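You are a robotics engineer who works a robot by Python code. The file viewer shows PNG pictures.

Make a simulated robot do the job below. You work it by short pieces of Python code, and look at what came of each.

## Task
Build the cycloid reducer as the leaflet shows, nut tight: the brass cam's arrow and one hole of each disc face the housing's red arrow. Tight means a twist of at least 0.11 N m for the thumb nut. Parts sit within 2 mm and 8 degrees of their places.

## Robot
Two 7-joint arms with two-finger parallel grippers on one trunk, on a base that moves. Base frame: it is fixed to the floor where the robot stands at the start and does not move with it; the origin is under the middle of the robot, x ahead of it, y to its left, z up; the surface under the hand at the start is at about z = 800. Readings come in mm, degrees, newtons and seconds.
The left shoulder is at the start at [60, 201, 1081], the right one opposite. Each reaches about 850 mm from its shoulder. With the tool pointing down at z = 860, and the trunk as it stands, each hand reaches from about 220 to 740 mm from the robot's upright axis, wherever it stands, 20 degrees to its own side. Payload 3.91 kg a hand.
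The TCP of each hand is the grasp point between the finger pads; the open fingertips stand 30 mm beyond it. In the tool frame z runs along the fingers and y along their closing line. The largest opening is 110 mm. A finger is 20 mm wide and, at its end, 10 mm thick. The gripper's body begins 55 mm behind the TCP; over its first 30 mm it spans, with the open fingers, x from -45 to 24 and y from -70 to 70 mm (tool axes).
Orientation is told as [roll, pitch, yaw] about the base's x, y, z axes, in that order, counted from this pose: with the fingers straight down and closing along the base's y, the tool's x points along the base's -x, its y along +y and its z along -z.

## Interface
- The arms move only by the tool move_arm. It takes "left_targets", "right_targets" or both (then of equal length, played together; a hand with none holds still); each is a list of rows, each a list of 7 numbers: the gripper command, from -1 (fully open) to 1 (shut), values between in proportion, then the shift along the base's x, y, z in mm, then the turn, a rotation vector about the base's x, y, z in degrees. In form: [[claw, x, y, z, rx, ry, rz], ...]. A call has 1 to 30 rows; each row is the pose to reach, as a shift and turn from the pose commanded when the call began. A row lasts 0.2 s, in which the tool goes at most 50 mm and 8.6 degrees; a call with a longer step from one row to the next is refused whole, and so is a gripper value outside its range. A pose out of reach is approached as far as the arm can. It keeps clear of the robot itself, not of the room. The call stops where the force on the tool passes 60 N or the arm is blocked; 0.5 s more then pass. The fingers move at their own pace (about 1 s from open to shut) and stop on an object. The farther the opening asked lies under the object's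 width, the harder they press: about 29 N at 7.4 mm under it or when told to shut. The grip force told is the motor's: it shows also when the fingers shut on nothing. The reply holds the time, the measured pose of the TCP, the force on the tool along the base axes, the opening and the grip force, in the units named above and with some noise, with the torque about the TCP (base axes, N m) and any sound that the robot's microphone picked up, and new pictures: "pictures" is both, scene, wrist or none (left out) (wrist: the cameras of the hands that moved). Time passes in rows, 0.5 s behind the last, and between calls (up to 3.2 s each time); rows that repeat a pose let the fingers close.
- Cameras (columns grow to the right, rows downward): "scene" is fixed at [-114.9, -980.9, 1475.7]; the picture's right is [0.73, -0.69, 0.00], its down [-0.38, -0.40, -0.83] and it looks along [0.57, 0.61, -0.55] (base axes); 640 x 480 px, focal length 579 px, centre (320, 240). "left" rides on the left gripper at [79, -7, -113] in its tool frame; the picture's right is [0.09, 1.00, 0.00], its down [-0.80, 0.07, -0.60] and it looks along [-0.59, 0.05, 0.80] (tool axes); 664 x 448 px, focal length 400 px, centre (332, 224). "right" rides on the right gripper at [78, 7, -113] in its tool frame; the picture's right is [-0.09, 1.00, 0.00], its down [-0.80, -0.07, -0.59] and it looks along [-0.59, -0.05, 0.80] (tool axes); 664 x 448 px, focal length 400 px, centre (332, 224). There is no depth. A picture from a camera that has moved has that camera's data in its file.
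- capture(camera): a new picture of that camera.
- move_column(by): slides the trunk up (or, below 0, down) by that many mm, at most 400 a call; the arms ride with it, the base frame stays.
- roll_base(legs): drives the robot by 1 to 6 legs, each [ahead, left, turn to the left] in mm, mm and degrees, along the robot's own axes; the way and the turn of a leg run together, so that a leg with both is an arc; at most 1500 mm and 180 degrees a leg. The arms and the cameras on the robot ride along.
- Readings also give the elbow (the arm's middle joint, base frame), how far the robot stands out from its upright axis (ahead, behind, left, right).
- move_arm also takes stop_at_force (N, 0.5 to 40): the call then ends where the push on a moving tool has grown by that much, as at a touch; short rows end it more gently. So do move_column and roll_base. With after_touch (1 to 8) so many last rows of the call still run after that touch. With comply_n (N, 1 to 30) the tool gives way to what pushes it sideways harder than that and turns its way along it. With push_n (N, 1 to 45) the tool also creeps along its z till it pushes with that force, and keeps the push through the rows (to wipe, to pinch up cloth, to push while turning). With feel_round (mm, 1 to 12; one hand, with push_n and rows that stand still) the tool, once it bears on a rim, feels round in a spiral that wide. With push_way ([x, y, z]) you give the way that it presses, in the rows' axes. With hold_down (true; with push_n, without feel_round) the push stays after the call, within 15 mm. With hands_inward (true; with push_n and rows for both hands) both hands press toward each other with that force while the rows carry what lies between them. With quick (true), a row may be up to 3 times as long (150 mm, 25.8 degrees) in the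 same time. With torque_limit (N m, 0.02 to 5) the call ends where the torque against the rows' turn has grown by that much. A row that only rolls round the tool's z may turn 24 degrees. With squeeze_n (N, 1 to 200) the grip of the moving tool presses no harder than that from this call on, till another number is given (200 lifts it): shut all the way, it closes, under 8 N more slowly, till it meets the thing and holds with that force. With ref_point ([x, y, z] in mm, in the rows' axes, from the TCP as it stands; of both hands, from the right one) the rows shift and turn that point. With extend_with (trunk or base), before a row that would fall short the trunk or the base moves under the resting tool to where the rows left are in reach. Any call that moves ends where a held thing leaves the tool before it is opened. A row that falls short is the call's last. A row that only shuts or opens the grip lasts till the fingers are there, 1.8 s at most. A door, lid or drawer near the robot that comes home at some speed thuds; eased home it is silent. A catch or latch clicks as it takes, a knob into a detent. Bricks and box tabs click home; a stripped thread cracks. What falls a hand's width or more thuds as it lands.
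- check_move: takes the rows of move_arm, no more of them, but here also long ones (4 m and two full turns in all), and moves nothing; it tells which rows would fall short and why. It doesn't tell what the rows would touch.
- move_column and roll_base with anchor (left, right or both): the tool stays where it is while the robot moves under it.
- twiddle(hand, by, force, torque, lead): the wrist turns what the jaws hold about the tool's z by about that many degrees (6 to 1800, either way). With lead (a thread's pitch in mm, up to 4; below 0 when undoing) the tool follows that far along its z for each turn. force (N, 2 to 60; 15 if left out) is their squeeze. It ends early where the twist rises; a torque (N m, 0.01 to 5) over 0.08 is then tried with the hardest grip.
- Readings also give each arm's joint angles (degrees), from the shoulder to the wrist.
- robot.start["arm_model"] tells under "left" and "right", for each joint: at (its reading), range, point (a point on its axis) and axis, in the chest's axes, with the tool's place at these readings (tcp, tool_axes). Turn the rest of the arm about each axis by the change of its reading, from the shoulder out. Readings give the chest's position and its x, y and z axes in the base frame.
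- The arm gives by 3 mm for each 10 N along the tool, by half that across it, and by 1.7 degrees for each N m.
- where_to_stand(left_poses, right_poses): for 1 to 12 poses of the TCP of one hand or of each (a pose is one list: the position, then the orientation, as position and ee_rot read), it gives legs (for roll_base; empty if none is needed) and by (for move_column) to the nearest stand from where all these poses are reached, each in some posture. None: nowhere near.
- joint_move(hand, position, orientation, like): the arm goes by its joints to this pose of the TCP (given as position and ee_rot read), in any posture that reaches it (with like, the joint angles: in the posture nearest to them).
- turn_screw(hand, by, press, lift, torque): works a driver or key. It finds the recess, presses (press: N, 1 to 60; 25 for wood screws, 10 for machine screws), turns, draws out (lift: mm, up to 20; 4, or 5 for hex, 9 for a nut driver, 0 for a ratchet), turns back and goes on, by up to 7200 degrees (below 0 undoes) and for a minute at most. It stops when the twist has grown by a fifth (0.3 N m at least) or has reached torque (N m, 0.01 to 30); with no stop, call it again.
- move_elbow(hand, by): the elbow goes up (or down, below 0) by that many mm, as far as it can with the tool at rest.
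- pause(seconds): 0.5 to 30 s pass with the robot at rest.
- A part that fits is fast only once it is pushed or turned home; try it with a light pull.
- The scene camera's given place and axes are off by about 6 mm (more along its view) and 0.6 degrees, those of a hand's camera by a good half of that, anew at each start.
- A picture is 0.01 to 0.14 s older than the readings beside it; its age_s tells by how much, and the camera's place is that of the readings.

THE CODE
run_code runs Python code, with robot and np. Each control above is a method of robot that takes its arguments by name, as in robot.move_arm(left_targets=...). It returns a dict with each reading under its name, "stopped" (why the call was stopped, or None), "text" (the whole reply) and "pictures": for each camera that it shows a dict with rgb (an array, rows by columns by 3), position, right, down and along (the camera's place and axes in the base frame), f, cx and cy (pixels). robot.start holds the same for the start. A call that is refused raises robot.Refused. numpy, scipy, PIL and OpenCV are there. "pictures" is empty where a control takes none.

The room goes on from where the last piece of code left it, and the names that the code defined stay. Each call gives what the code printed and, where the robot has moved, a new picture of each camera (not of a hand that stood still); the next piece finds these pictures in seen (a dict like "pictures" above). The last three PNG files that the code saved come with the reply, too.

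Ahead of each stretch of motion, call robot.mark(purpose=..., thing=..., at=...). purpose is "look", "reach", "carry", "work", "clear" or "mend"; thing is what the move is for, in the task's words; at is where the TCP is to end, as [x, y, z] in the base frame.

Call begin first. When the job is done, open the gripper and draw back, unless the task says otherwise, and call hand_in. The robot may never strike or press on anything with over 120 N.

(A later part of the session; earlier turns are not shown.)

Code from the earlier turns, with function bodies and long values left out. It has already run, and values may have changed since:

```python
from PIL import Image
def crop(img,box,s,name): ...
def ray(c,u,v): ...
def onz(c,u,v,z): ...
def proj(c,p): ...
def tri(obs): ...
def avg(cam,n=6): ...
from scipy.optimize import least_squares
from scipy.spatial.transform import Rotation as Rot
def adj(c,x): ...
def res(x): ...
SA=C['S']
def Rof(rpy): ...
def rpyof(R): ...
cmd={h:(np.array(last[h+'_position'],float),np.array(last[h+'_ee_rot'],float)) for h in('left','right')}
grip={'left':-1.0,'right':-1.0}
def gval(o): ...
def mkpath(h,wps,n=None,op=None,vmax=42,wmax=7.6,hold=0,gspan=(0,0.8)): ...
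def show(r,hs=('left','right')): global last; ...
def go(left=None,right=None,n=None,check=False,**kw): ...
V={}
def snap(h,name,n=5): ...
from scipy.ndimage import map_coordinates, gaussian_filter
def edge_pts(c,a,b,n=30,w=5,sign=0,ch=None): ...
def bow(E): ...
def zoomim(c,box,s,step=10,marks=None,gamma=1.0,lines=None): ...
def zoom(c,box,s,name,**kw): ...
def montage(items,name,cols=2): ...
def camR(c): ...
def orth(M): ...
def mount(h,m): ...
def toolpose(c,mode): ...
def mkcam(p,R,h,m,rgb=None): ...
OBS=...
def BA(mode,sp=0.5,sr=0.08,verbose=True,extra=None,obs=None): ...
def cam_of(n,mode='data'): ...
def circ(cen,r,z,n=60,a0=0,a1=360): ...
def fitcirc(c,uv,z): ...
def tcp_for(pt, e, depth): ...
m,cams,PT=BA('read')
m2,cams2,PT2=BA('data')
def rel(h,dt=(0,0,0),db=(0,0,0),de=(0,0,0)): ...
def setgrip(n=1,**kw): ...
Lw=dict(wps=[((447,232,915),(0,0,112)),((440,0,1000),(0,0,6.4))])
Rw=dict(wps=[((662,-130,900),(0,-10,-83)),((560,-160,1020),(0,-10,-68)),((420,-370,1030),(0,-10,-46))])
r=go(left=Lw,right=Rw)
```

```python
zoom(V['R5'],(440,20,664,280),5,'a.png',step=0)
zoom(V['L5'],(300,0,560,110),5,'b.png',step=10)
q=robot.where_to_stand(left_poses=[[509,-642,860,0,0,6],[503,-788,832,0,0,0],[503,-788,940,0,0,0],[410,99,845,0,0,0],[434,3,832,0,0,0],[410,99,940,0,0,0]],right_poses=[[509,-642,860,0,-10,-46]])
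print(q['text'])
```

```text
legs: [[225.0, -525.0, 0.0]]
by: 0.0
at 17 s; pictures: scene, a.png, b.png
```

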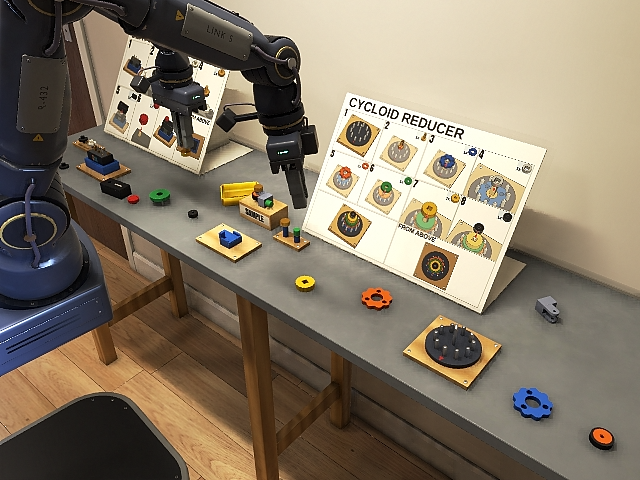

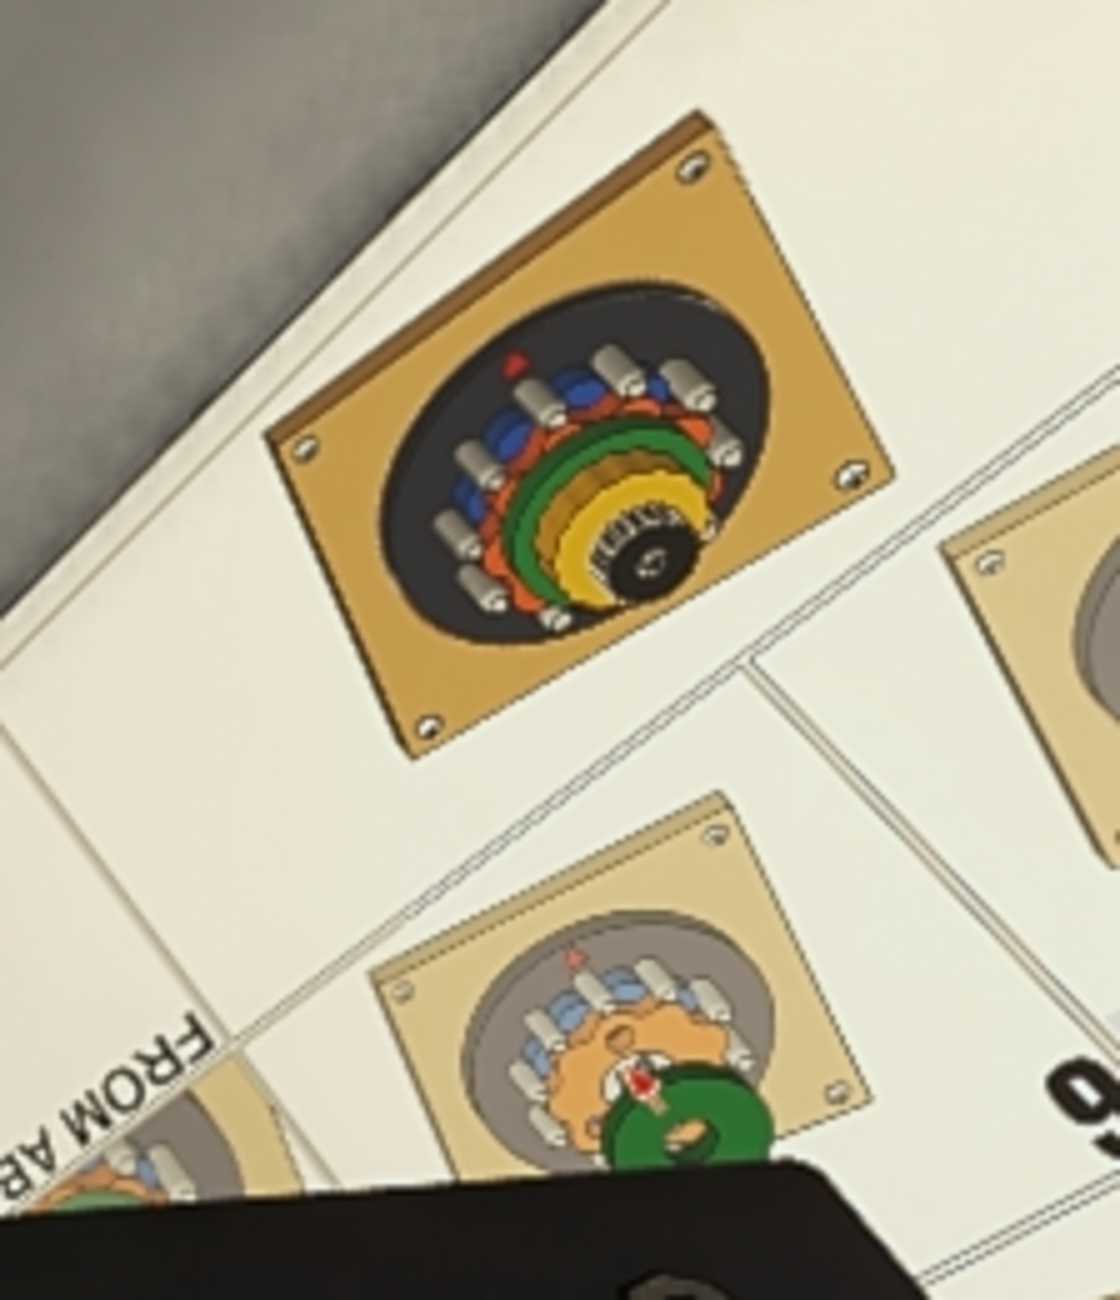

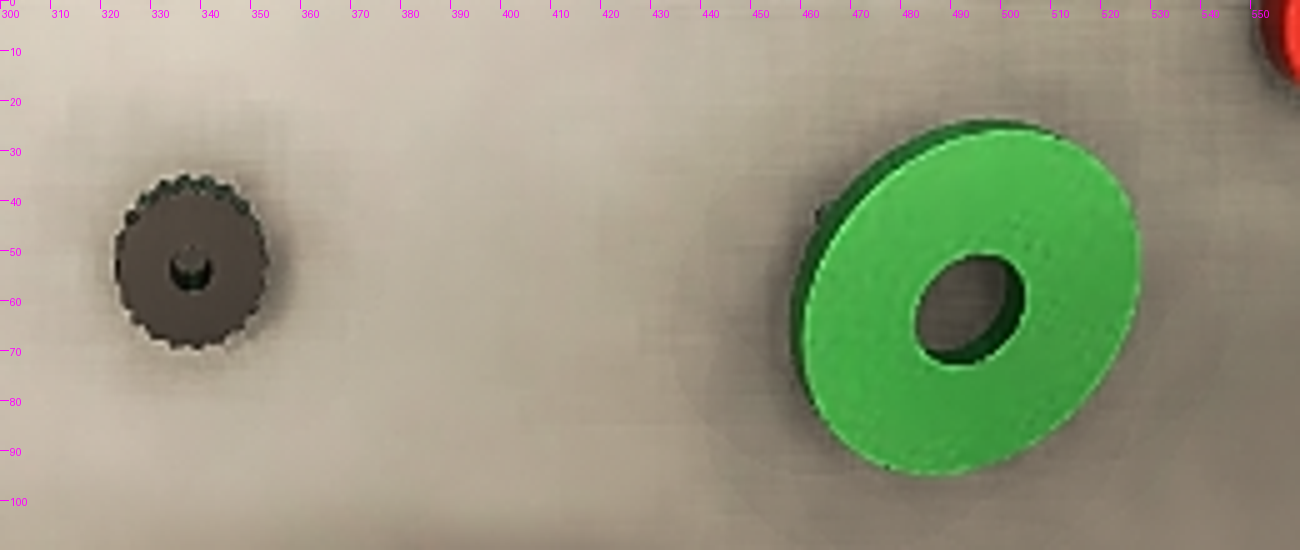

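```python
def chk(lp=None,rp=None):
    a={}
    for h,ps in(('left',lp),('right',rp)):
        if ps:
            p0,e0=cmd[h]
            a[h+'_targets']=[[grip[h]]+[float(x) for x in np.array(p)-p0]+[float(x) for x in (Rot.from_euler('xyz',e,degrees=True)*Rot.from_euler('xyz',e0,degrees=True).inv()).as_rotvec(degrees=True)] for p,e in ps]
    print(robot.check_move(**a)['text'])
for bx,by in((70,-570),(90,-600)):
    b=np.array([bx,by,0])
    print(bx,by)
    chk([((509,-642,900)-b,(0,0,6)),((503,-788,920)-b,(0,0,-20)),((503,-788,830)-b,(0,0,-20))],[((400,-480,1030),(0,-10,-46))]*3)
    chk([((410,99,940)-b,(0,0,30)),((410,99,840)-b,(0,0,30)),((434,3,830)-b,(0,0,30))])
print(onz(SA,250,480,0),onz(SA,267,478,0),onz(SA,240,300,760),onz(SA,185,460,300),onz(SA,120,395,300),onz(SA,108,322,800))
```

```text
70 -570
every row is in reach
every row is in reach
90 -600
every row is in reach
every row is in reach
[ 413.87 -143.8     0.  ] [ 452.78 -171.68    0.  ] [ 361.57 -261.87  760.  ] [ 228.13 -171.58  300.  ] [210.08 109.7  300.  ] [ 133.97 -194.92  800.  ]
at 17 s; pictures: scene
```

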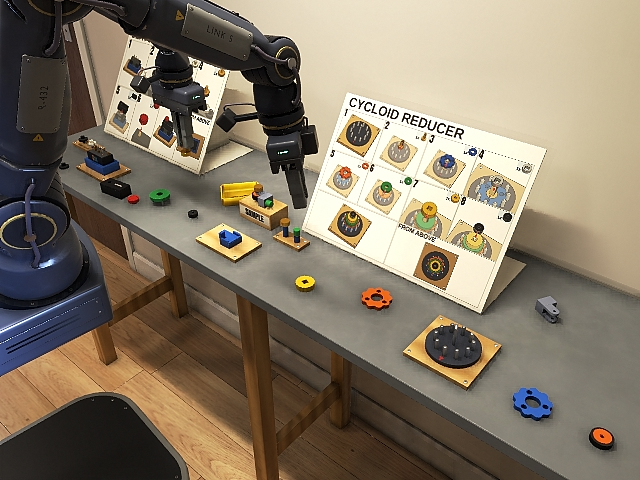

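```python
robot.mark(purpose='carry',thing='brass cam to the housing',at=[514,-567,1001])
r=robot.roll_base(legs=[[75,-570,0]])
show(r)
for h in('left','right'): cmd[h]=(np.array(r[h+'_position'],float),np.array(r[h+'_ee_rot'],float))
snap('left','L6');snap('right','R6');
Image.fromarray(V['L6']['rgb']).save('a.png')
zoom(V['L6'],(120,20,330,220),6,'b.png',gamma=.7)
```

```text
t 20.7 stopped: None
left [514.5, -571.0, 1001.2] [0.0, -0.1, 6.4] F [-0.7, 0.2, -0.4] T [0.0, -0.03, -0.01] open 9.6 gf 28.9 q [-33.8, 39.1, -3.6, 93.7, -17.5, 58.8, 47.9]
right [495.6, -944.7, 1030.8] [-0.1, -9.9, -46.2] F [-1.0, -0.1, -0.3] T [0.01, -0.02, -0.01] open 20.8 gf 28.9 q [16.1, 11.1, 2.8, 105.5, -31.6, 53.8, 48.4]
robot x, y, heading: [73.4, -576.1, -0.2] | chest position: [77.3, -575.3, 1080.8]
L6 cam in tool [  77.02   -8.35 -111.93]
R6 cam in tool [  78.67    7.46 -112.51]
at 21 s; pictures: scene, right, left, a.png, b.png
```

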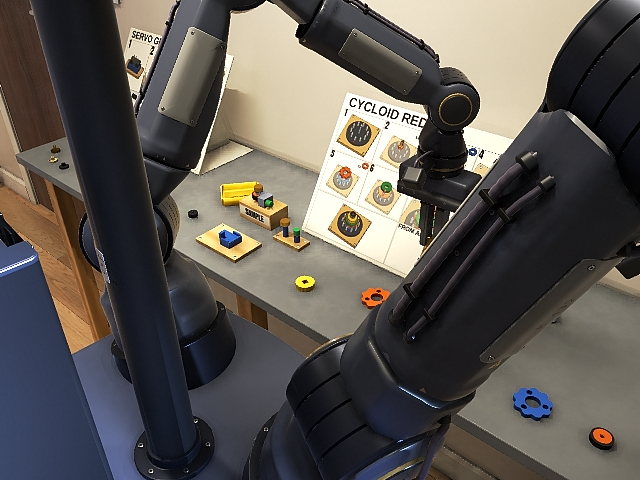

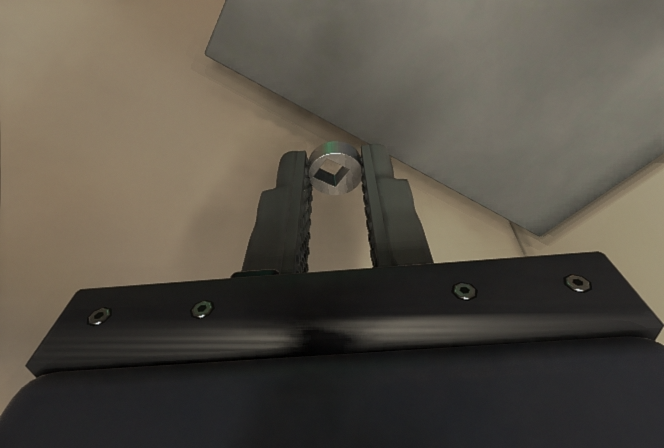

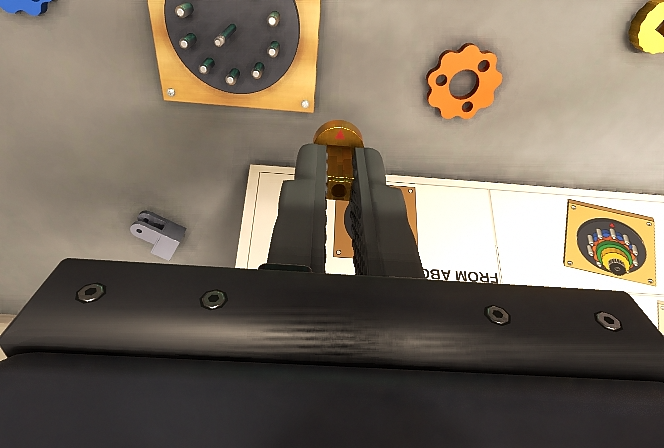

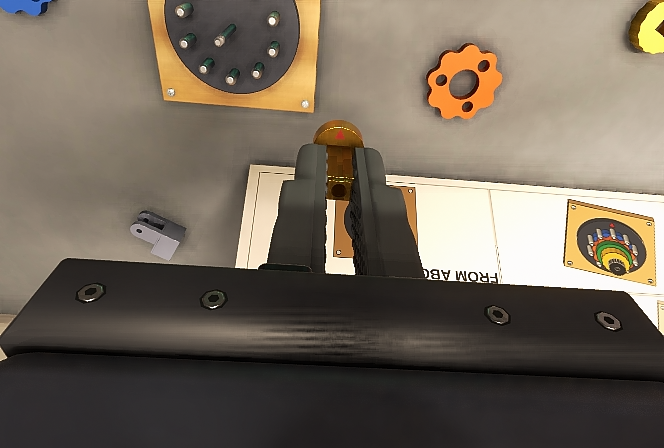

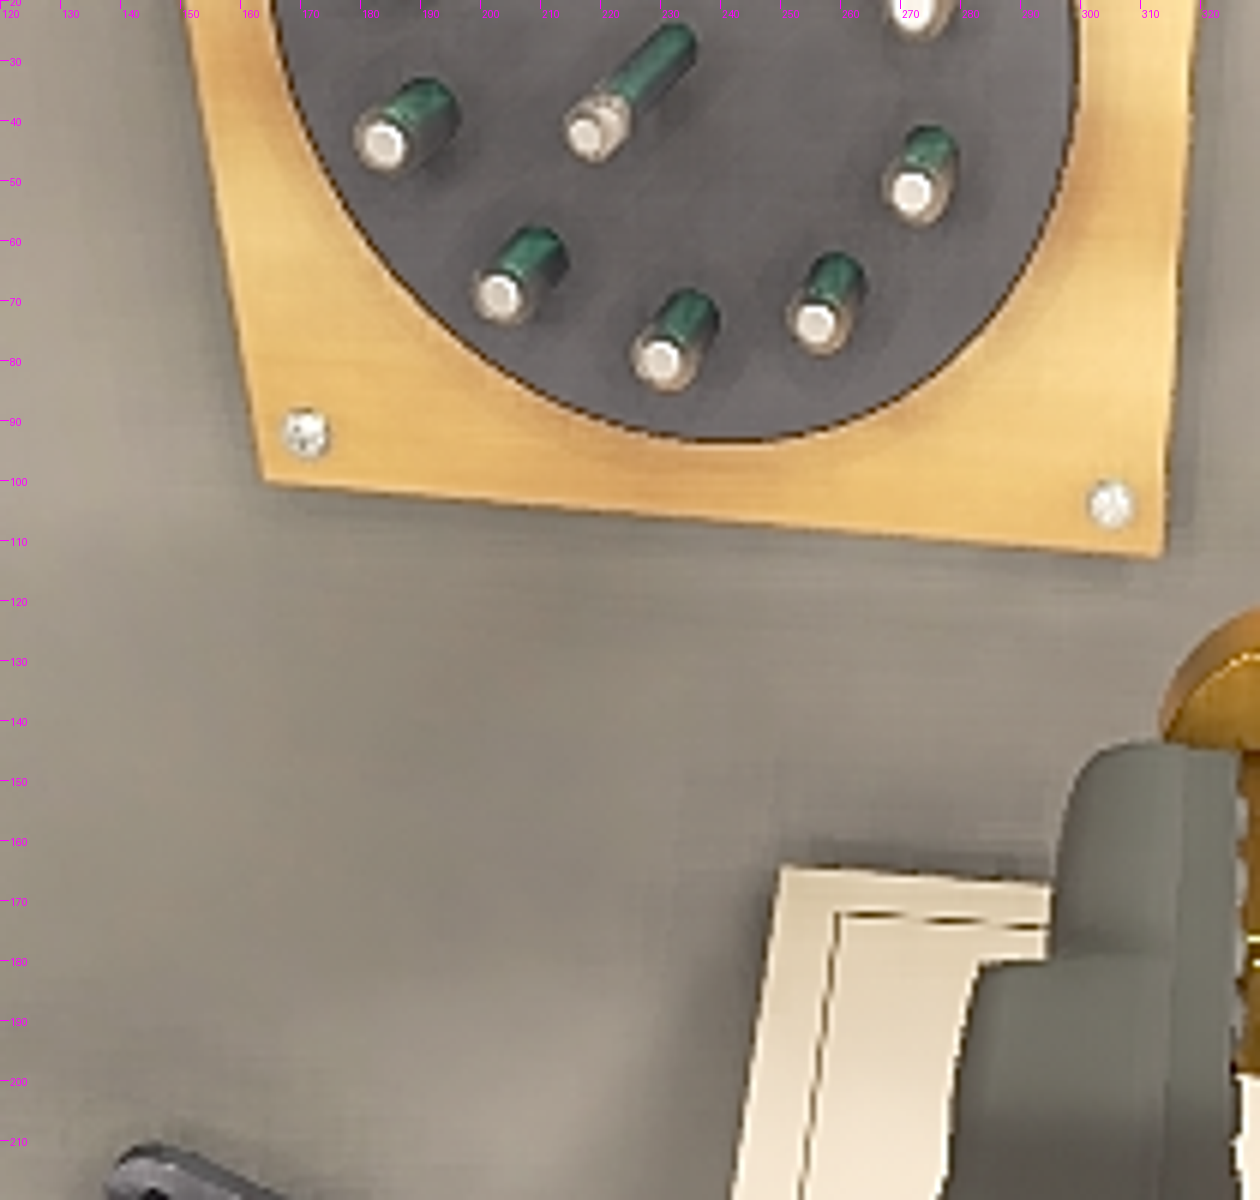

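```python
def truepose(h):
    c=robot.capture(camera=h)['pictures'][h]; c['h']=h
    p,R=toolpose(c,'data'); return p,rpyof(R)
for h in('left','right'): print(h,truepose(h),cmd[h]); cmd[h]=truepose(h)
zoom(V['L6'],(150,0,330,115),7,'a.png',gamma=.7)
zoom(V['L6'],(415,35,515,130),10,'b.png')
c=cam_of('L6')
print('screws',onz(c,170.9,92.2,807),onz(c,305,103.8,807))
print('base circle',fitcirc(c,[(165.7,20),(176,55),(205,84),(241,93.5),(275,82),(294,57),(300,30)],812))
tops=[(184,44),(203,69.2),(229.8,79.7),(255.8,73.4),(271.8,51.7),(271.8,21)]
for z in (826,830,834): print(z,fitcirc(c,tops,z))
for z in (850,855,860,865): print(z,onz(c,217.5,42.2,z))
print(onz(c,232.3,27.7,812))
```

```text
left (array([ 516.12, -572.2 , 1000.06]), array([-0.04, -0.05,  6.43])) (array([ 514.5, -571. , 1001.2]), array([ 0. , -0.1,  6.4]))
right (array([ 495.74, -944.43, 1030.37]), array([ -0.12,  -9.96, -46.28])) (array([ 495.6, -944.7, 1030.8]), array([ -0.1,  -9.9, -46.2]))
screws [ 562.45 -690.51  807.  ] [ 551.51 -588.83  807.  ]
base circle (array([ 506.17, -646.32,   46.08]), array([-1.76,  0.18,  0.51, -0.09, -0.22, -0.09,  0.52]))
826 (array([ 507.39, -646.53,   30.74]), array([-0.08,  0.21, -0.08, -0.04,  0.04,  0.  ]))
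830 (array([ 506.47, -645.74,   30.31]), array([-0.08,  0.2 , -0.08, -0.04,  0.04,  0.  ]))
834 (array([ 505.55, -644.94,   29.88]), array([-0.08,  0.2 , -0.08, -0.04,  0.04,  0.  ]))
850 [ 508.58 -647.23  850.  ]
855 [ 507.3  -646.13  855.  ]
860 [ 506.01 -645.03  860.  ]
865 [ 504.73 -643.94  865.  ]
[ 507.01 -645.89  812.  ]
at 21 s; pictures: a.png, b.png
```

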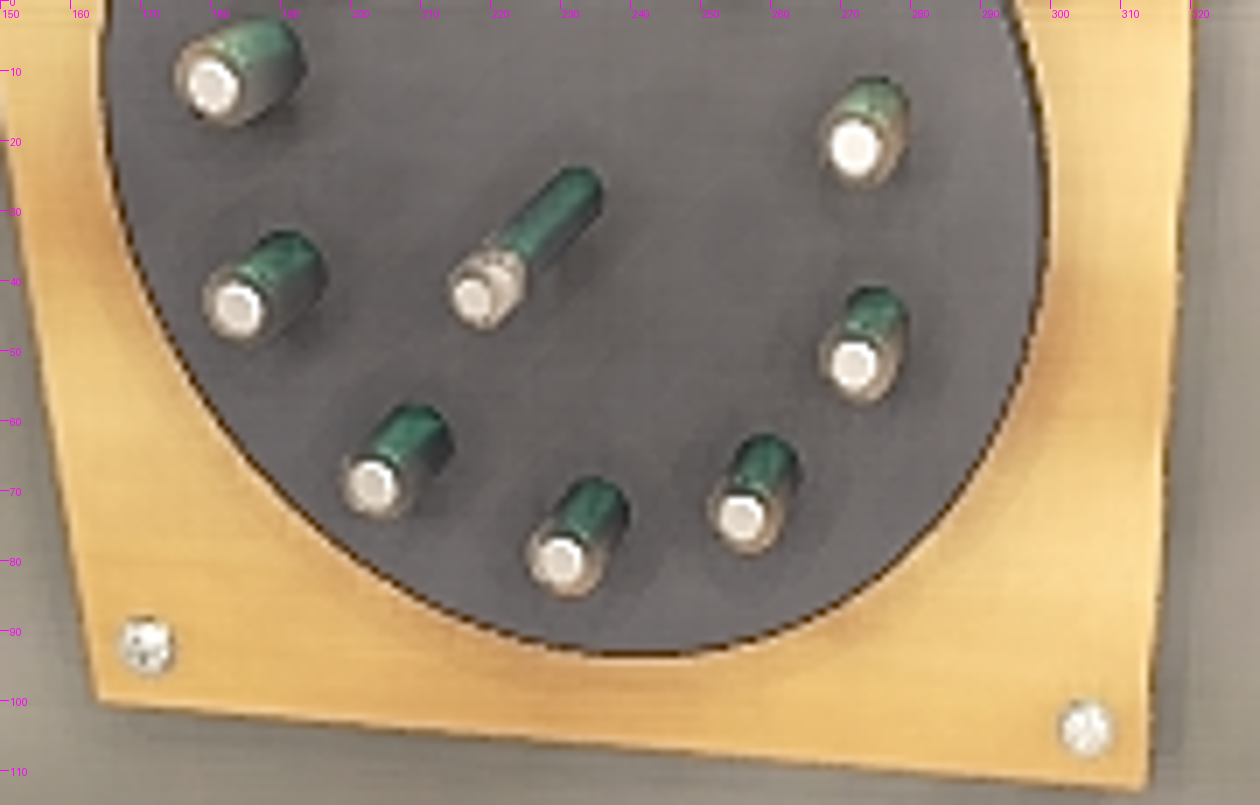

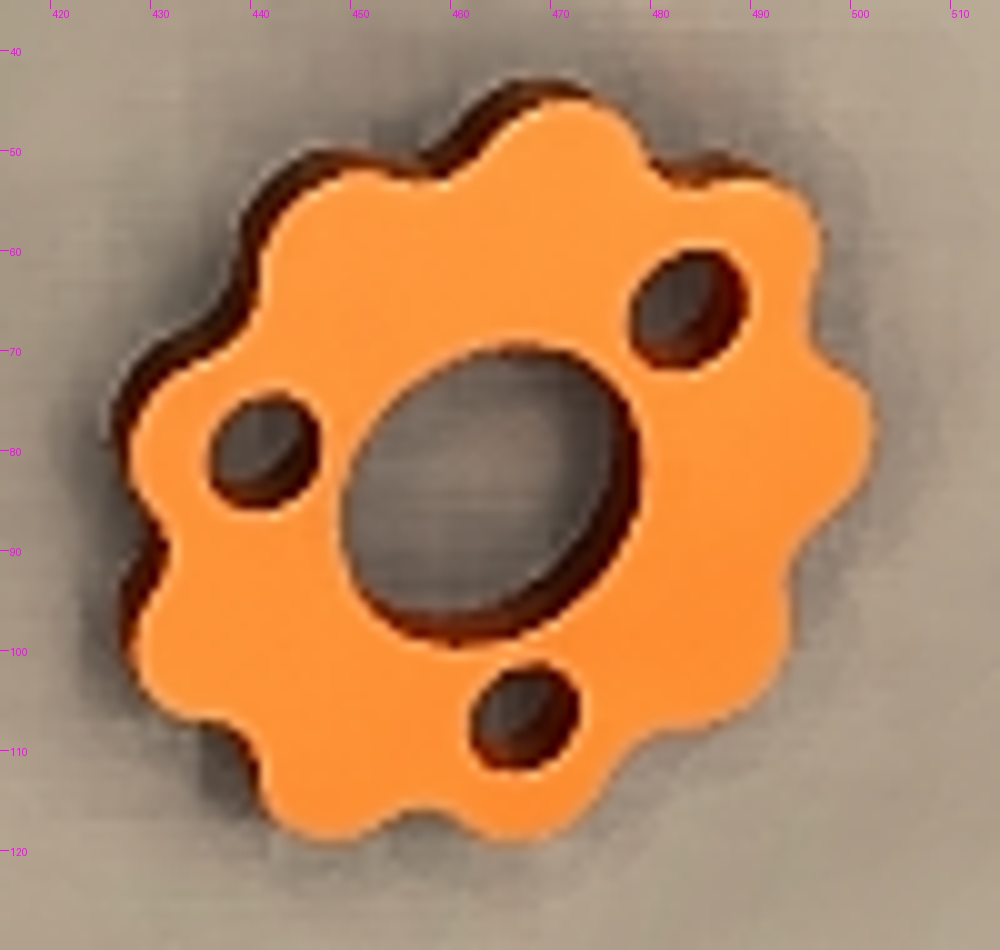

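```python
def sync(h):
    p,e=truepose(h); e[2]+=360*round((cmd[h][1][2]-e[2])/360); return p,e
robot.mark(purpose='carry',thing='brass cam onto the centre pin',at=[507,-646,862])
r=go(left=dict(wps=[((516,-645,930),(0,0,6.2))],vmax=25))
print(truepose('left'))
snap('left','L7')
zoom(V['L7'],(230,0,450,160),6,'a.png',gamma=.7)
```

```text
t 22.3 stopped: None
left [513.6, -645.0, 930.7] [0.0, -0.1, 6.5] F [0.6, -0.6, -0.3] T [-0.04, -0.01, -0.05] open 9.6 gf 28.9 q [-38.3, 53.3, -3.4, 88.0, -17.2, 51.9, 54.6]
left joints allow a turn about the tool's z of: [250.0, -170.0] | robot x, y, heading: [73.5, -576.0, -0.2] | chest position: [77.4, -575.3, 1080.8]
left err [-2.4  0.   0.7] [ 0.  -0.1  0.3]
(array([ 515.84, -645.48,  930.53]), array([-0.05, -0.1 ,  6.38]))
L7 cam in tool [  76.44   -7.47 -112.83]
at 22 s; pictures: scene, left, a.png
```

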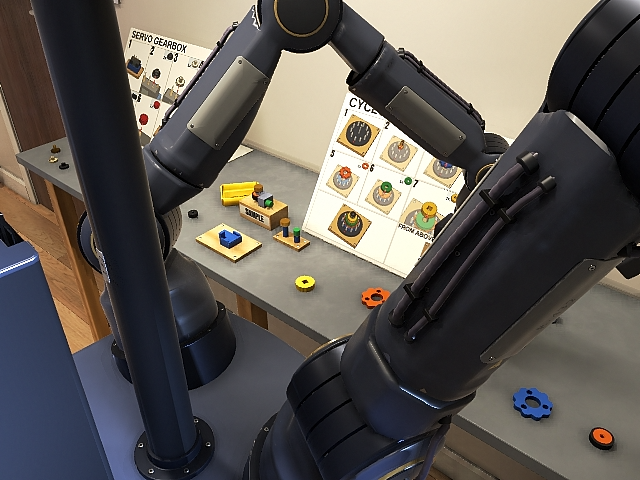

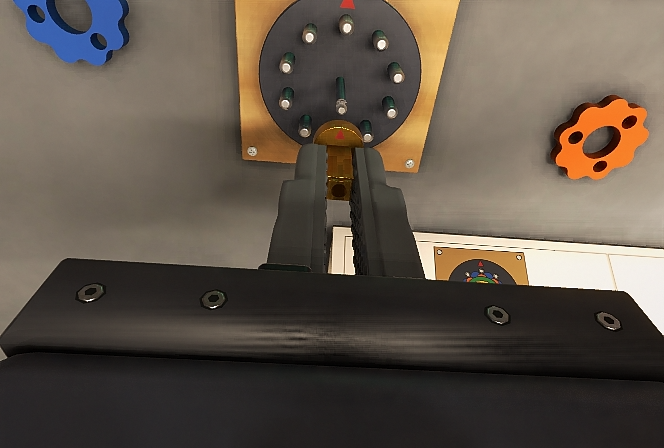

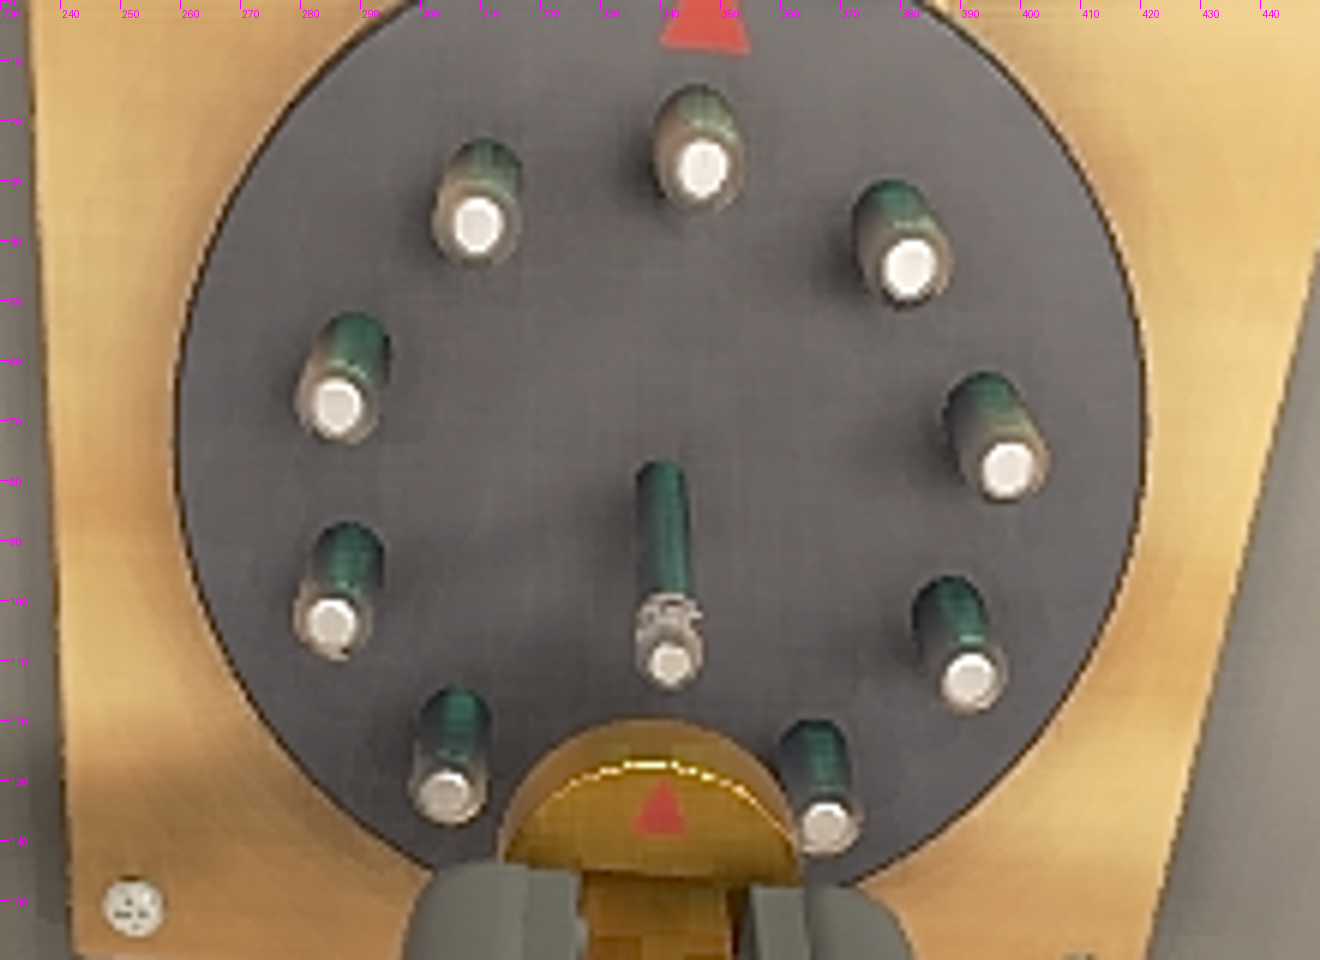

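```python
def blob(c,u,v,r=4.6,dark=False,ch=None,frac=0.55):
    g=c['rgb'].astype(float); g=g.mean(2) if ch is None else g@np.array(ch,float)
    if dark: g=-g
    for _ in range(3):
        a=np.arange(-r,r+.01,.125); X,Y=np.meshgrid(a,a); k=X*X+Y*Y<=r*r
        I=map_coordinates(g,[v+Y-.5,u+X-.5],order=1)
        lo,hi=np.percentile(I[k],10),np.percentile(I[X*X+Y*Y<=r*r*.2],50)
        W=np.clip((I-(lo+frac*(hi-lo)))/(0.2*(hi-lo))+.5,0,1)*k
        u+=(W*X).sum()/W.sum(); v+=(W*Y).sum()/W.sum()
    return round(float(u),2),round(float(v),2)
p7={0:(347.2,28),1:(381.5,44.7),2:(397.8,78),3:(391.7,112.7),4:(367.5,137.2),-1:(309.7,37.3),-2:(285.8,67.7),-3:(285.2,103.7),-4:(304.5,131.8)}
p6={-2:(180.4,12.4),-3:(184,44),-4:(203,69.3),5:(229.9,79.9),4:(255.7,73.7),3:(271.9,51.9),2:(272.1,21)}
p7={k:blob(V['L7'],*v,r=5.5) for k,v in p7.items()}; p6={k:blob(V['L6'],*v,r=4.5) for k,v in p6.items()}
print(p7,p6)
for k in p7:
    if k in p6: OBS['p%d'%k]=[('L6',*p6[k]),('L7',*p7[k])]
OBS['pc']=[('L6',217.4,42.3),('L7',341.7,110.5)]
OBS['h3']=[('L6',170.9,92.2),('L7',*blob(V['L7'],252.3,151.3,6,ch=(0,0,1)))]
OBS['h2']=[('L6',305,103.8),('L7',*blob(V['L7'],410,163.5,6,ch=(0,0,1)))]
m2,cams2,PT2=BA('data',sp=0.1,sr=0.02)
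```

```text
{0: (347.18, 28.04), 1: (381.71, 44.47), 2: (398.11, 78.07), 3: (391.76, 113.39), 4: (367.89, 138.03), -1: (309.59, 37.47), -2: (286.23, 67.66), -3: (285.32, 103.98), -4: (304.85, 132.88)} {-2: (180.31, 12.21), -3: (184.01, 44.09), -4: (203.3, 69.45), 5: (230.12, 80.35), 4: (256.02, 74.08), 3: (272.11, 52.24), 2: (272.13, 21.12)}
data cost 62.0 prior 91.7 fing 15.1 obs 47.3 extra 0.0
mount [-2.35 -2.1   0.39 -0.03  0.33  0.37] [ 1.82 -2.04 -4.23 -0.3   0.03  0.25] geo [  9.7    0.91  24.04 -64.79  45.52  24.98]
L0 [-0.21  0.06  0.01  0.02  0.04 -0.  ]
L1 [ 0.37  0.05  0.07  0.01 -0.02  0.  ]
L2 [-0.09 -0.19 -0.09 -0.01  0.01 -0.  ]
L6 [ 0.26 -0.07  0.07 -0.01 -0.02  0.01]
L7 [-0.26  0.07 -0.07  0.    0.01  0.  ]
R0 [ 0.02  0.04  0.02  0.01 -0.01  0.01]
R1 [-0.27  0.02 -0.    0.    0.03 -0.02]
R2 [ 0.5  -0.04 -0.01 -0.   -0.01  0.01]
a [569.68 175.9  835.01] [[-0.1, -0.1], [-0.0, 0.1]]
b [560.58 256.99 836.25] [[0.5, 0.3], [-0.2, 0.4], [0.3, -0.1]]
c [584.34 259.13 878.64] [[0.2, 0.0], [-0.1, -0.1]]
d [592.91 178.45 878.63] [[-0.0, -0.0], [0.0, 0.0]]
j4 [ 401.8  -196.88  807.55] [[0.1, -0.1], [0.0, 0.0]]
j3 [ 463.4  -190.28  807.52] [[-0.0, 0.0], [-0.0, -0.0]]
k2 [ 539.94 -253.77  807.39] [[0.0, -0.0], [0.0, 0.0]]
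k3 [ 533.17 -195.82  807.43] [[0.2, 0.1], [-0.7, 0.2], [0.3, -0.1]]
bore [447.31 238.61 833.68] [[0.4, -0.3], [-0.4, 0.1], [0.1, -0.1]]
arrow [452.81 230.9  805.61] [[0.0, -0.4], [-0.2, 0.3], [0.1, -0.1]]
steel [ 667.22 -149.39  804.96] [[0.6, 0.1], [-0.1, 0.1], [-0.2, -0.8], [0.2, -0.0]]
yel [ 447.76 -353.65  810.04] [[-0.1, 0.2], [-0.1, -0.2]]
g1 [366.82 292.32 806.61] [[0.0, 0.1], [0.0, -0.0]]
k4 [ 512.61 -196.5   809.08] [[-0.2, -0.4], [0.1, 0.2]]
flap [ 760.28 -188.75  800.58] [[-0.2, 0.1], [0.1, -0.1]]
sq0 [ 665.34 -141.62  805.72] [[-0.2, -0.1], [0.1, 0.0]]
sq1 [ 674.48 -147.08  805.77] [[-0.2, -0.0], [0.1, 0.0]]
sq2 [ 668.9  -155.78  806.6 ] [[-0.1, -0.0], [0.0, 0.0]]
sq3 [ 659.72 -150.6   806.09] [[0.2, 0.1], [-0.1, -0.1]]
p2 [ 493.51 -617.63  833.74] [[0.0, -0.0], [-0.0, 0.0]]
p3 [ 511.97 -615.64  834.02] [[-0.0, 0.1], [0.0, -0.1]]
p4 [ 528.   -624.83  834.45] [[-0.1, 0.2], [0.1, -0.2]]
p-2 [ 499.8  -674.57  832.7 ] [[0.0, -0.1], [-0.0, 0.1]]
p-3 [ 518.38 -672.64  832.92] [[-0.0, 0.0], [0.0, -0.0]]
p-4 [ 531.84 -659.87  834.39] [[-0.1, 0.2], [0.1, -0.2]]
pc [ 505.85 -645.11  861.23] [[-0.1, 0.1], [0.0, -0.1]]
h3 [ 562.24 -690.55  808.22] [[-0.2, 0.3], [0.2, -0.2]]
h2 [ 550.49 -589.04  810.09] [[-0.1, 0.2], [0.1, -0.1]]
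at 22 s; pictures: none, as the robot has not moved
```

```python
m2,cams2,PT2=BA('data',sp=0.4,sr=0.05,verbose=False); print(m2); M=m2
def ringfit(c,pp,R=30.0,tilt=False,x0=(506,-645,833,186)):
    def pts(x):
        a=np.radians(x[3]-36*np.array(list(pp))); Q=np.c_[R*np.cos(a),R*np.sin(a),0*a]
        if tilt: Q=Q@Rot.from_rotvec([x[4],x[5],0],degrees=True).as_matrix().T
        return Q+x[:3]
    s=least_squares(lambda x:np.concatenate([proj(c,q)-uv for q,uv in zip(pts(x),pp.values())]),np.r_[x0,[0,0] if tilt else []])
    return s.x,np.round(np.sqrt(np.mean(s.fun**2)),2)
for n,pp,pc in(('L6',p6,(217.4,42.3)),('L7',p7,(341.7,110.5))):
    c=cam_of(n); x,e=ringfit(c,pp); print(n,x,e,ringfit(c,pp,tilt=True))
    zz=np.arange(850,870,.1); d=[np.linalg.norm(proj(c,(x[0],x[1],z))-pc) for z in zz]; print('pin top',zz[np.argmin(d)],min(d))
c=cam_of('L7')
print('pin foot',[(z,onz(c,340,76.3,z)) for z in (811,812,813,814)])
ct=mkcam(np.zeros(3),np.eye(3),'left',M['left'])
def ontz(c,u,v,z): return onz(c,u,v,z)
print('bore top in tool',[onz(ct,338.7,190.3,z) for z in (13.5,14.5,15.5)])
print('disc top',[fitcirc(ct,[(313.8,143),(322,132),(338.3,127),(355,133.5),(363.5,146)],z)[0] for z in (41,42,43)])
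print('bottom front',[onz(ct,339,119.7,z) for z in (48,49,50)],'top front',onz(ct,338.6,127,42))
zoom(V['L7'],(300,100,380,210),9,'a.png',gamma=.7,step=5)
```

```text
{'left': array([-2.51, -1.91,  0.77,  0.01,  0.3 ,  0.44]), 'right': array([ 1.58, -2.08, -3.84, -0.32,  0.04,  0.28])}
L6 [ 505.72 -644.95  833.38  186.09] 0.07 (array([ 505.8 , -645.  ,  832.92,  186.06,   -0.25,   -0.68]), np.float64(0.04))
pin top 860.9000000000025 0.14602853266795515
L7 [ 505.96 -645.25  834.82  186.03] 0.22 (array([ 506.17, -645.18,  834.06,  186.01,    0.26,   -1.76]), np.float64(0.09))
pin top 862.2000000000028 0.14271974086752154
pin foot [(811, array([ 505.18, -645.41,  811.  ])), (812, array([ 504.9 , -645.49,  812.  ])), (813, array([ 504.63, -645.56,  813.  ])), (814, array([ 504.35, -645.64,  814.  ]))]
bore top in tool [array([-0.02,  0.02, 13.5 ]), array([-0.63,  0.09, 14.5 ]), array([-1.23,  0.17, 15.5 ])]
disc top [array([ 2.15, -0.09, 10.83]), array([ 1.66, -0.04, 10.9 ]), array([ 1.18,  0.02, 10.97])]
bottom front [array([13.33, -0.57, 48.  ]), array([12.93, -0.52, 49.  ]), array([12.54, -0.47, 50.  ])] top front [12.59 -0.76 42.  ]
at 22 s; pictures: a.png
```

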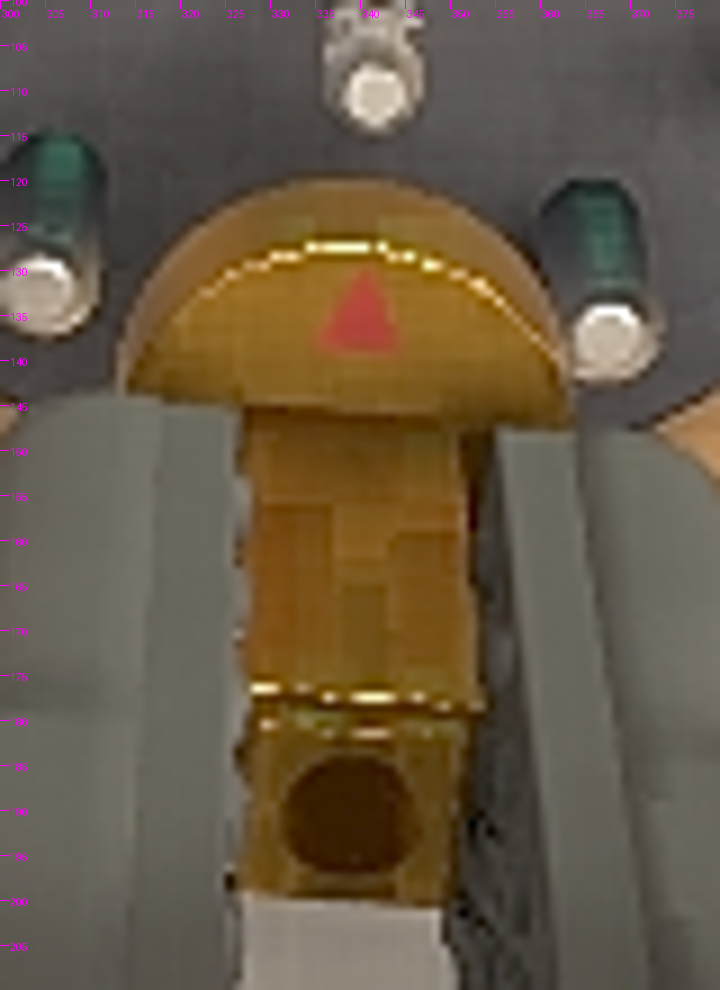

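```python
HC=np.array([505.9,-645.2]); HA=6.05
def aim(h,p,e=None):
    """command that brings the true pose to p,e given the present offset"""
    tp,te=sync(h); cp,ce=cmd[h]
    return (np.array(p,float)+(cp-tp), ce if e is None else np.array(e,float)+(ce-te))
r=go(left=dict(wps=[aim('left',(505.6,-645.2,914),(0,0,HA))],vmax=12))
print(truepose('left'))
snap('left','L8')
zoom(V['L8'],(230,0,450,200),5,'a.png',gamma=.7)
```

```text
t 23.0 stopped: None
left [505.4, -644.2, 913.5] [0.0, -0.1, 5.9] F [0.4, -0.1, -1.0] T [-0.04, 0.05, -0.02] open 9.6 gf 29.1 q [-38.6, 54.2, -3.7, 90.5, -17.6, 48.6, 55.3]
left joints allow a turn about the tool's z of: [260.0, -170.0] | robot x, y, heading: [73.4, -576.0, -0.2] | chest position: [77.4, -575.3, 1080.8]
left err [-0.36  0.52  0.03] [-0.05 -0.2   0.03]
(array([ 505.86, -645.45,  913.07]), array([ 0.06, -0.05,  5.81]))
L8 cam in tool [  78.17   -8.29 -112.64]
at 23 s; pictures: scene, left, a.png
```

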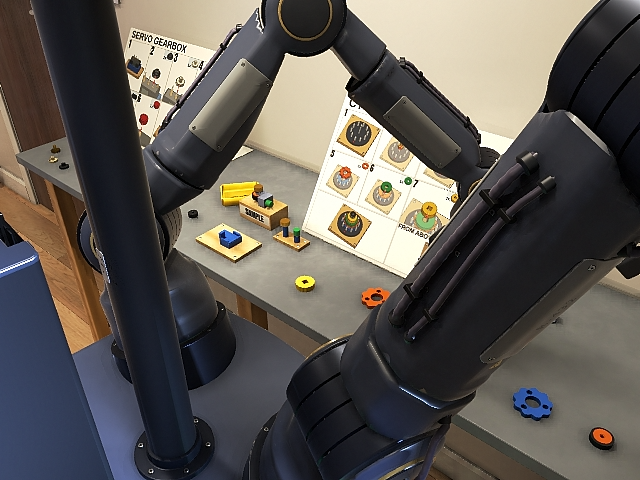

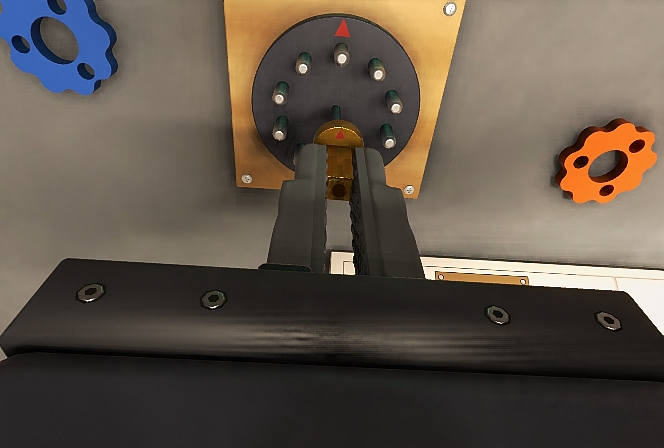

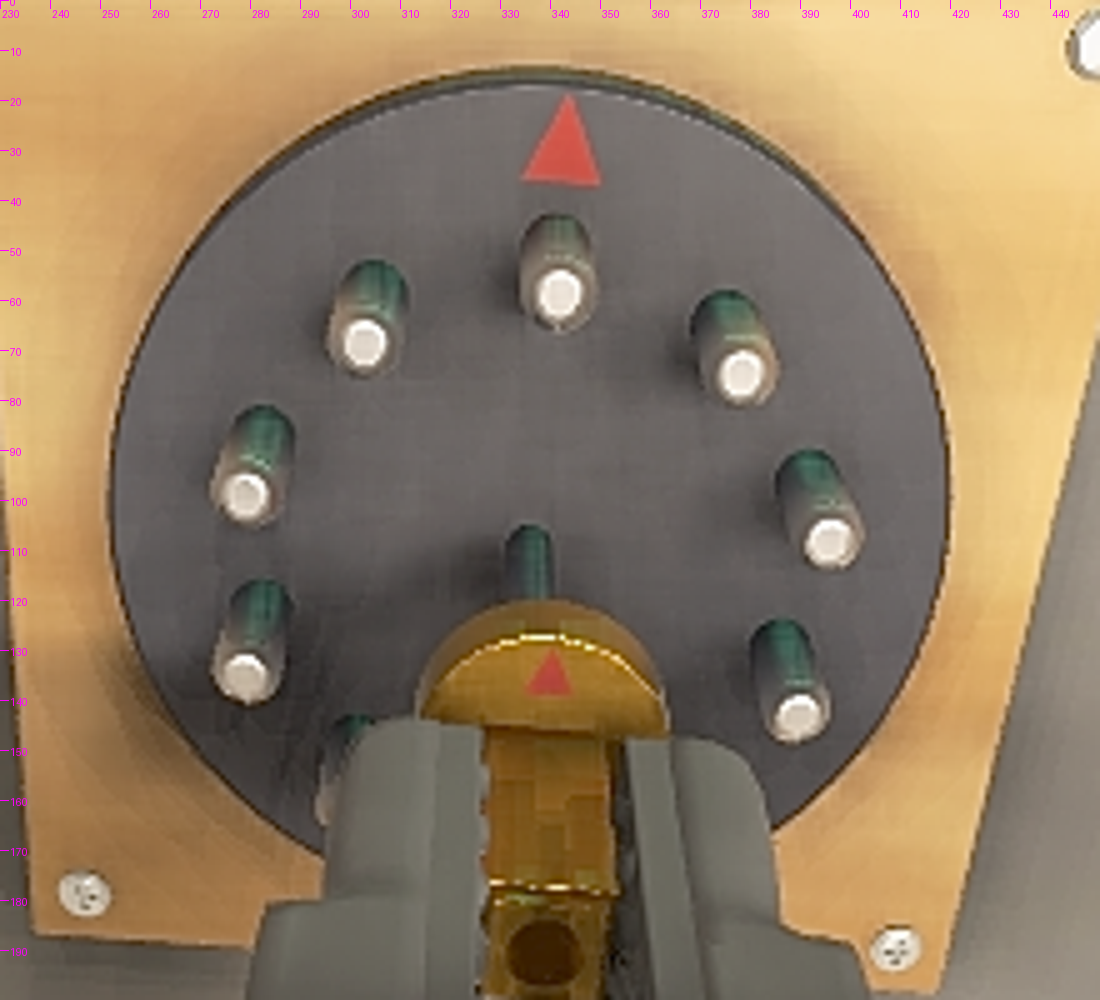

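```python
p8={0:(341.8,58.6),1:(378.3,74.4),2:(396,108),3:(389.6,143.2),-1:(303,68.4),-2:(279,98.8),-3:(279,135.3)}
p7m={0:(347.2,28),1:(381.5,44.7),2:(397.8,78),3:(391.7,112.7),4:(367.5,137.2),-1:(309.7,37.3),-2:(285.8,67.7),-3:(285.2,103.7),-4:(304.5,131.8)}
for n,pp in(('L7',p7m),('L8',p8)):
    c=cam_of(n); x,e=ringfit(c,pp); print(n,x,e,ringfit(c,pp,tilt=True),'in tool',c['R'].T@(np.r_[x[:2],861]-c['p']))
c=cam_of('L8')
print([(z,fitcirc(c,[(251.7,100),(336,17),(419.8,100),(272,45),(400,47),(271,153),(400,151)],z)[0]) for z in(813,815,817)])
print([(z,onz(c,335.7,104.6,z)) for z in(813,815,817)],np.linalg.norm(onz(c,331.2,110,818)-onz(c,340.4,110,818)),np.linalg.norm(onz(c,334.2,50,822)-onz(c,348.6,50,822)))
```

```text
L7 [ 506.11 -645.3   833.83  185.95] 0.17 (array([ 506.09, -645.3 ,  833.9 ,  185.89,   -0.41,    0.04]), np.float64(0.16)) in tool [ 9.77  1.32 69.51]
L8 [ 505.84 -645.6   834.2   186.02] 0.2 (array([ 506.03, -645.56,  833.91,  185.95,   -0.05,   -1.67]), np.float64(0.1)) in tool [ 0.07 -0.2  52.07]
[(813, array([ 507.47, -645.66,   45.29])), (815, array([ 506.75, -645.81,   44.87])), (817, array([ 506.03, -645.97,   44.44]))]
[(813, array([ 504.75, -645.89,  813.  ])), (815, array([ 504.05, -646.05,  815.  ])), (817, array([ 503.36, -646.2 ,  817.  ]))] 4.893062299524268 6.884879607090689
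at 23 s; pictures: none, as the robot has not moved
```

```python
robot.mark(purpose='carry',thing='brass cam down the centre pin',at=[505.7,-645.5,865])
r=go(left=dict(wps=[aim('left',(505.7,-645.5,862),(0,0,HA))],vmax=6),stop_at_force=5)
print(truepose('left'))
snap('left','L9')
zoom(V['L9'],(200,20,480,260),4,'a.png',gamma=.7)
```

```text
t 26.1 stopped: stopped in row 11 (left hand): the force on the tool changed by as much as was asked; the commanded pose now lies on the row's line, as far along as the tool got
left [504.6, -644.8, 866.1] [0.0, 0.0, 6.0] F [0.3, -0.5, 0.2] T [-0.04, -0.03, -0.01] open 9.6 gf 28.8 q [-37.7, 59.9, -4.7, 90.8, -18.3, 42.5, 55.8]
left joints allow a turn about the tool's z of: [260.0, -170.0] | robot x, y, heading: [73.4, -576.0, -0.2] | chest position: [77.4, -575.4, 1080.8] | stopped in row 11 (left hand): the force on the tool changed by as much as was asked; the commanded pose now lies on the row's line, as far along as the tool got
left err [0. 0. 0.] [0. 0. 0.]
(array([ 504.65, -644.76,  865.83]), array([-0.09, -0.03,  5.87]))
L9 cam in tool [  78.62   -6.62 -112.7 ]
at 26 s; pictures: scene, left, a.png
```

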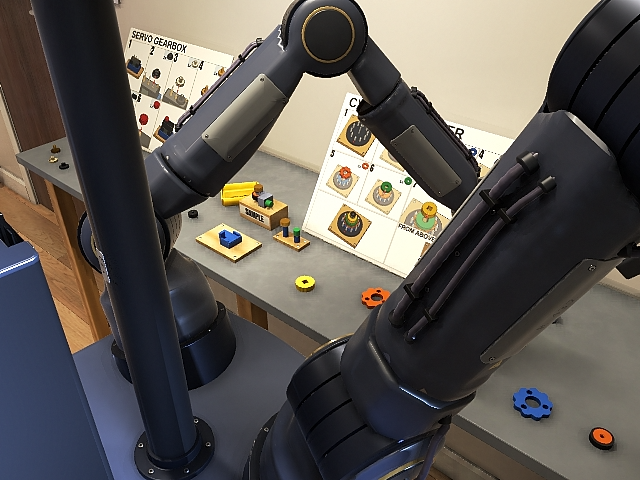

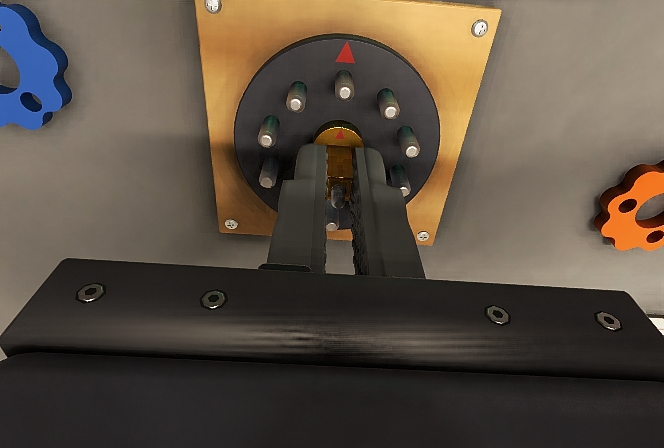

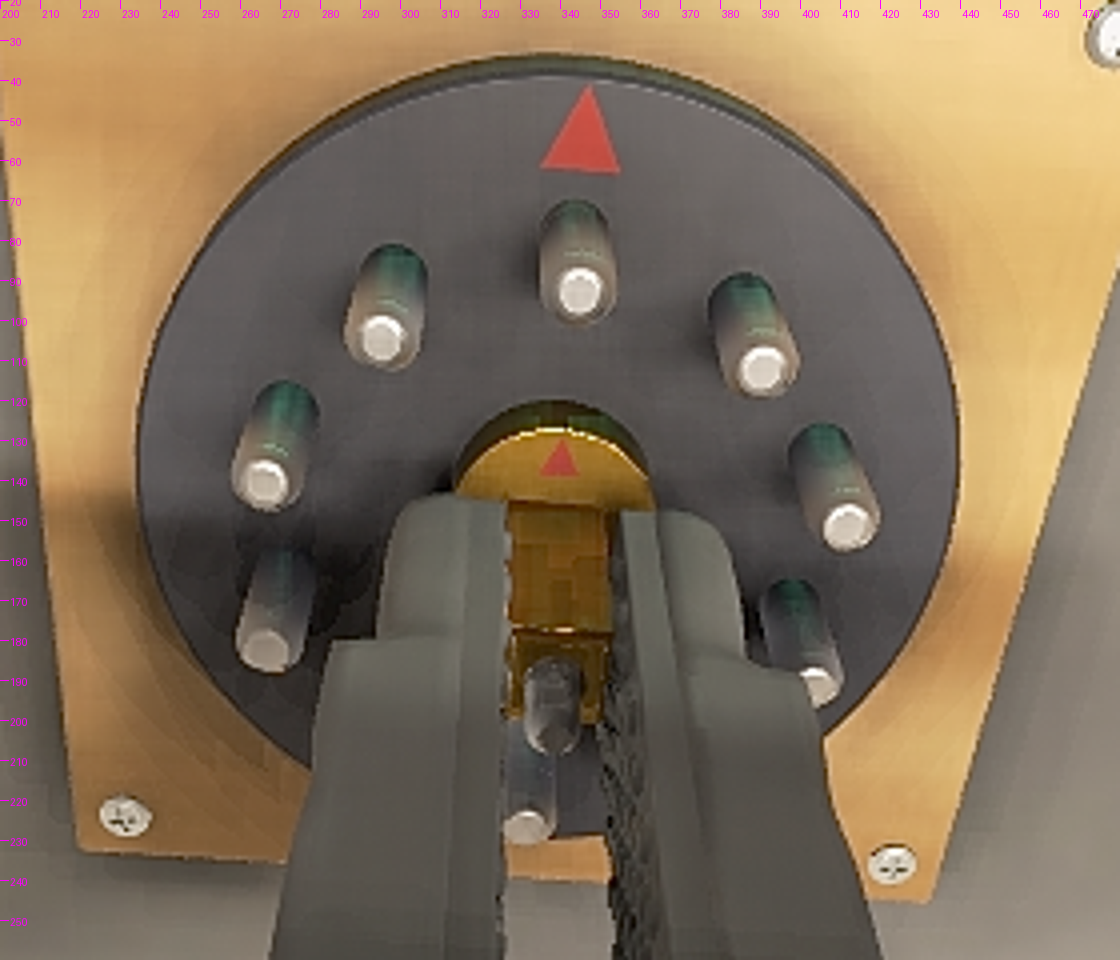

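```python
p9={0:(345,92.8),1:(390.8,112),2:(411.6,151.3),-1:(295.3,104.3),-2:(266,140.5),-3:(266.2,182.3),5:(331.8,226.5)}
c=cam_of('L9'); x,e=ringfit(c,p9); print(x,e,ringfit(c,p9,tilt=True),'in tool',c['R'].T@(np.r_[x[:3]]-c['p']))
print([(z,fitcirc(c,[(234.3,132),(337,38.7),(439.5,132),(260,72),(415,71),(255,195),(420,188)],z)[0]) for z in(815,816,817,818)])
print('arrow',[(z,onz(c,347,41,z),onz(c,345.2,62,z)) for z in (816,)])
```

```text
[ 504.61 -645.05  834.6   185.99] 0.21 (array([ 504.63, -645.05,  834.54,  185.89,   -0.41,   -0.11]), np.float64(0.19)) in tool [ 0.08 -0.24 31.23]
[(815, array([ 505.82, -644.97,   45.1 ])), (816, array([ 505.35, -645.07,   44.82])), (817, array([ 504.89, -645.17,   44.55])), (818, array([ 504.42, -645.28,   44.27]))]
arrow [(816, array([ 461.4 , -649.62,  816.  ]), array([ 468.92, -648.75,  816.  ]))]
at 26 s; pictures: none, as the robot has not moved
```

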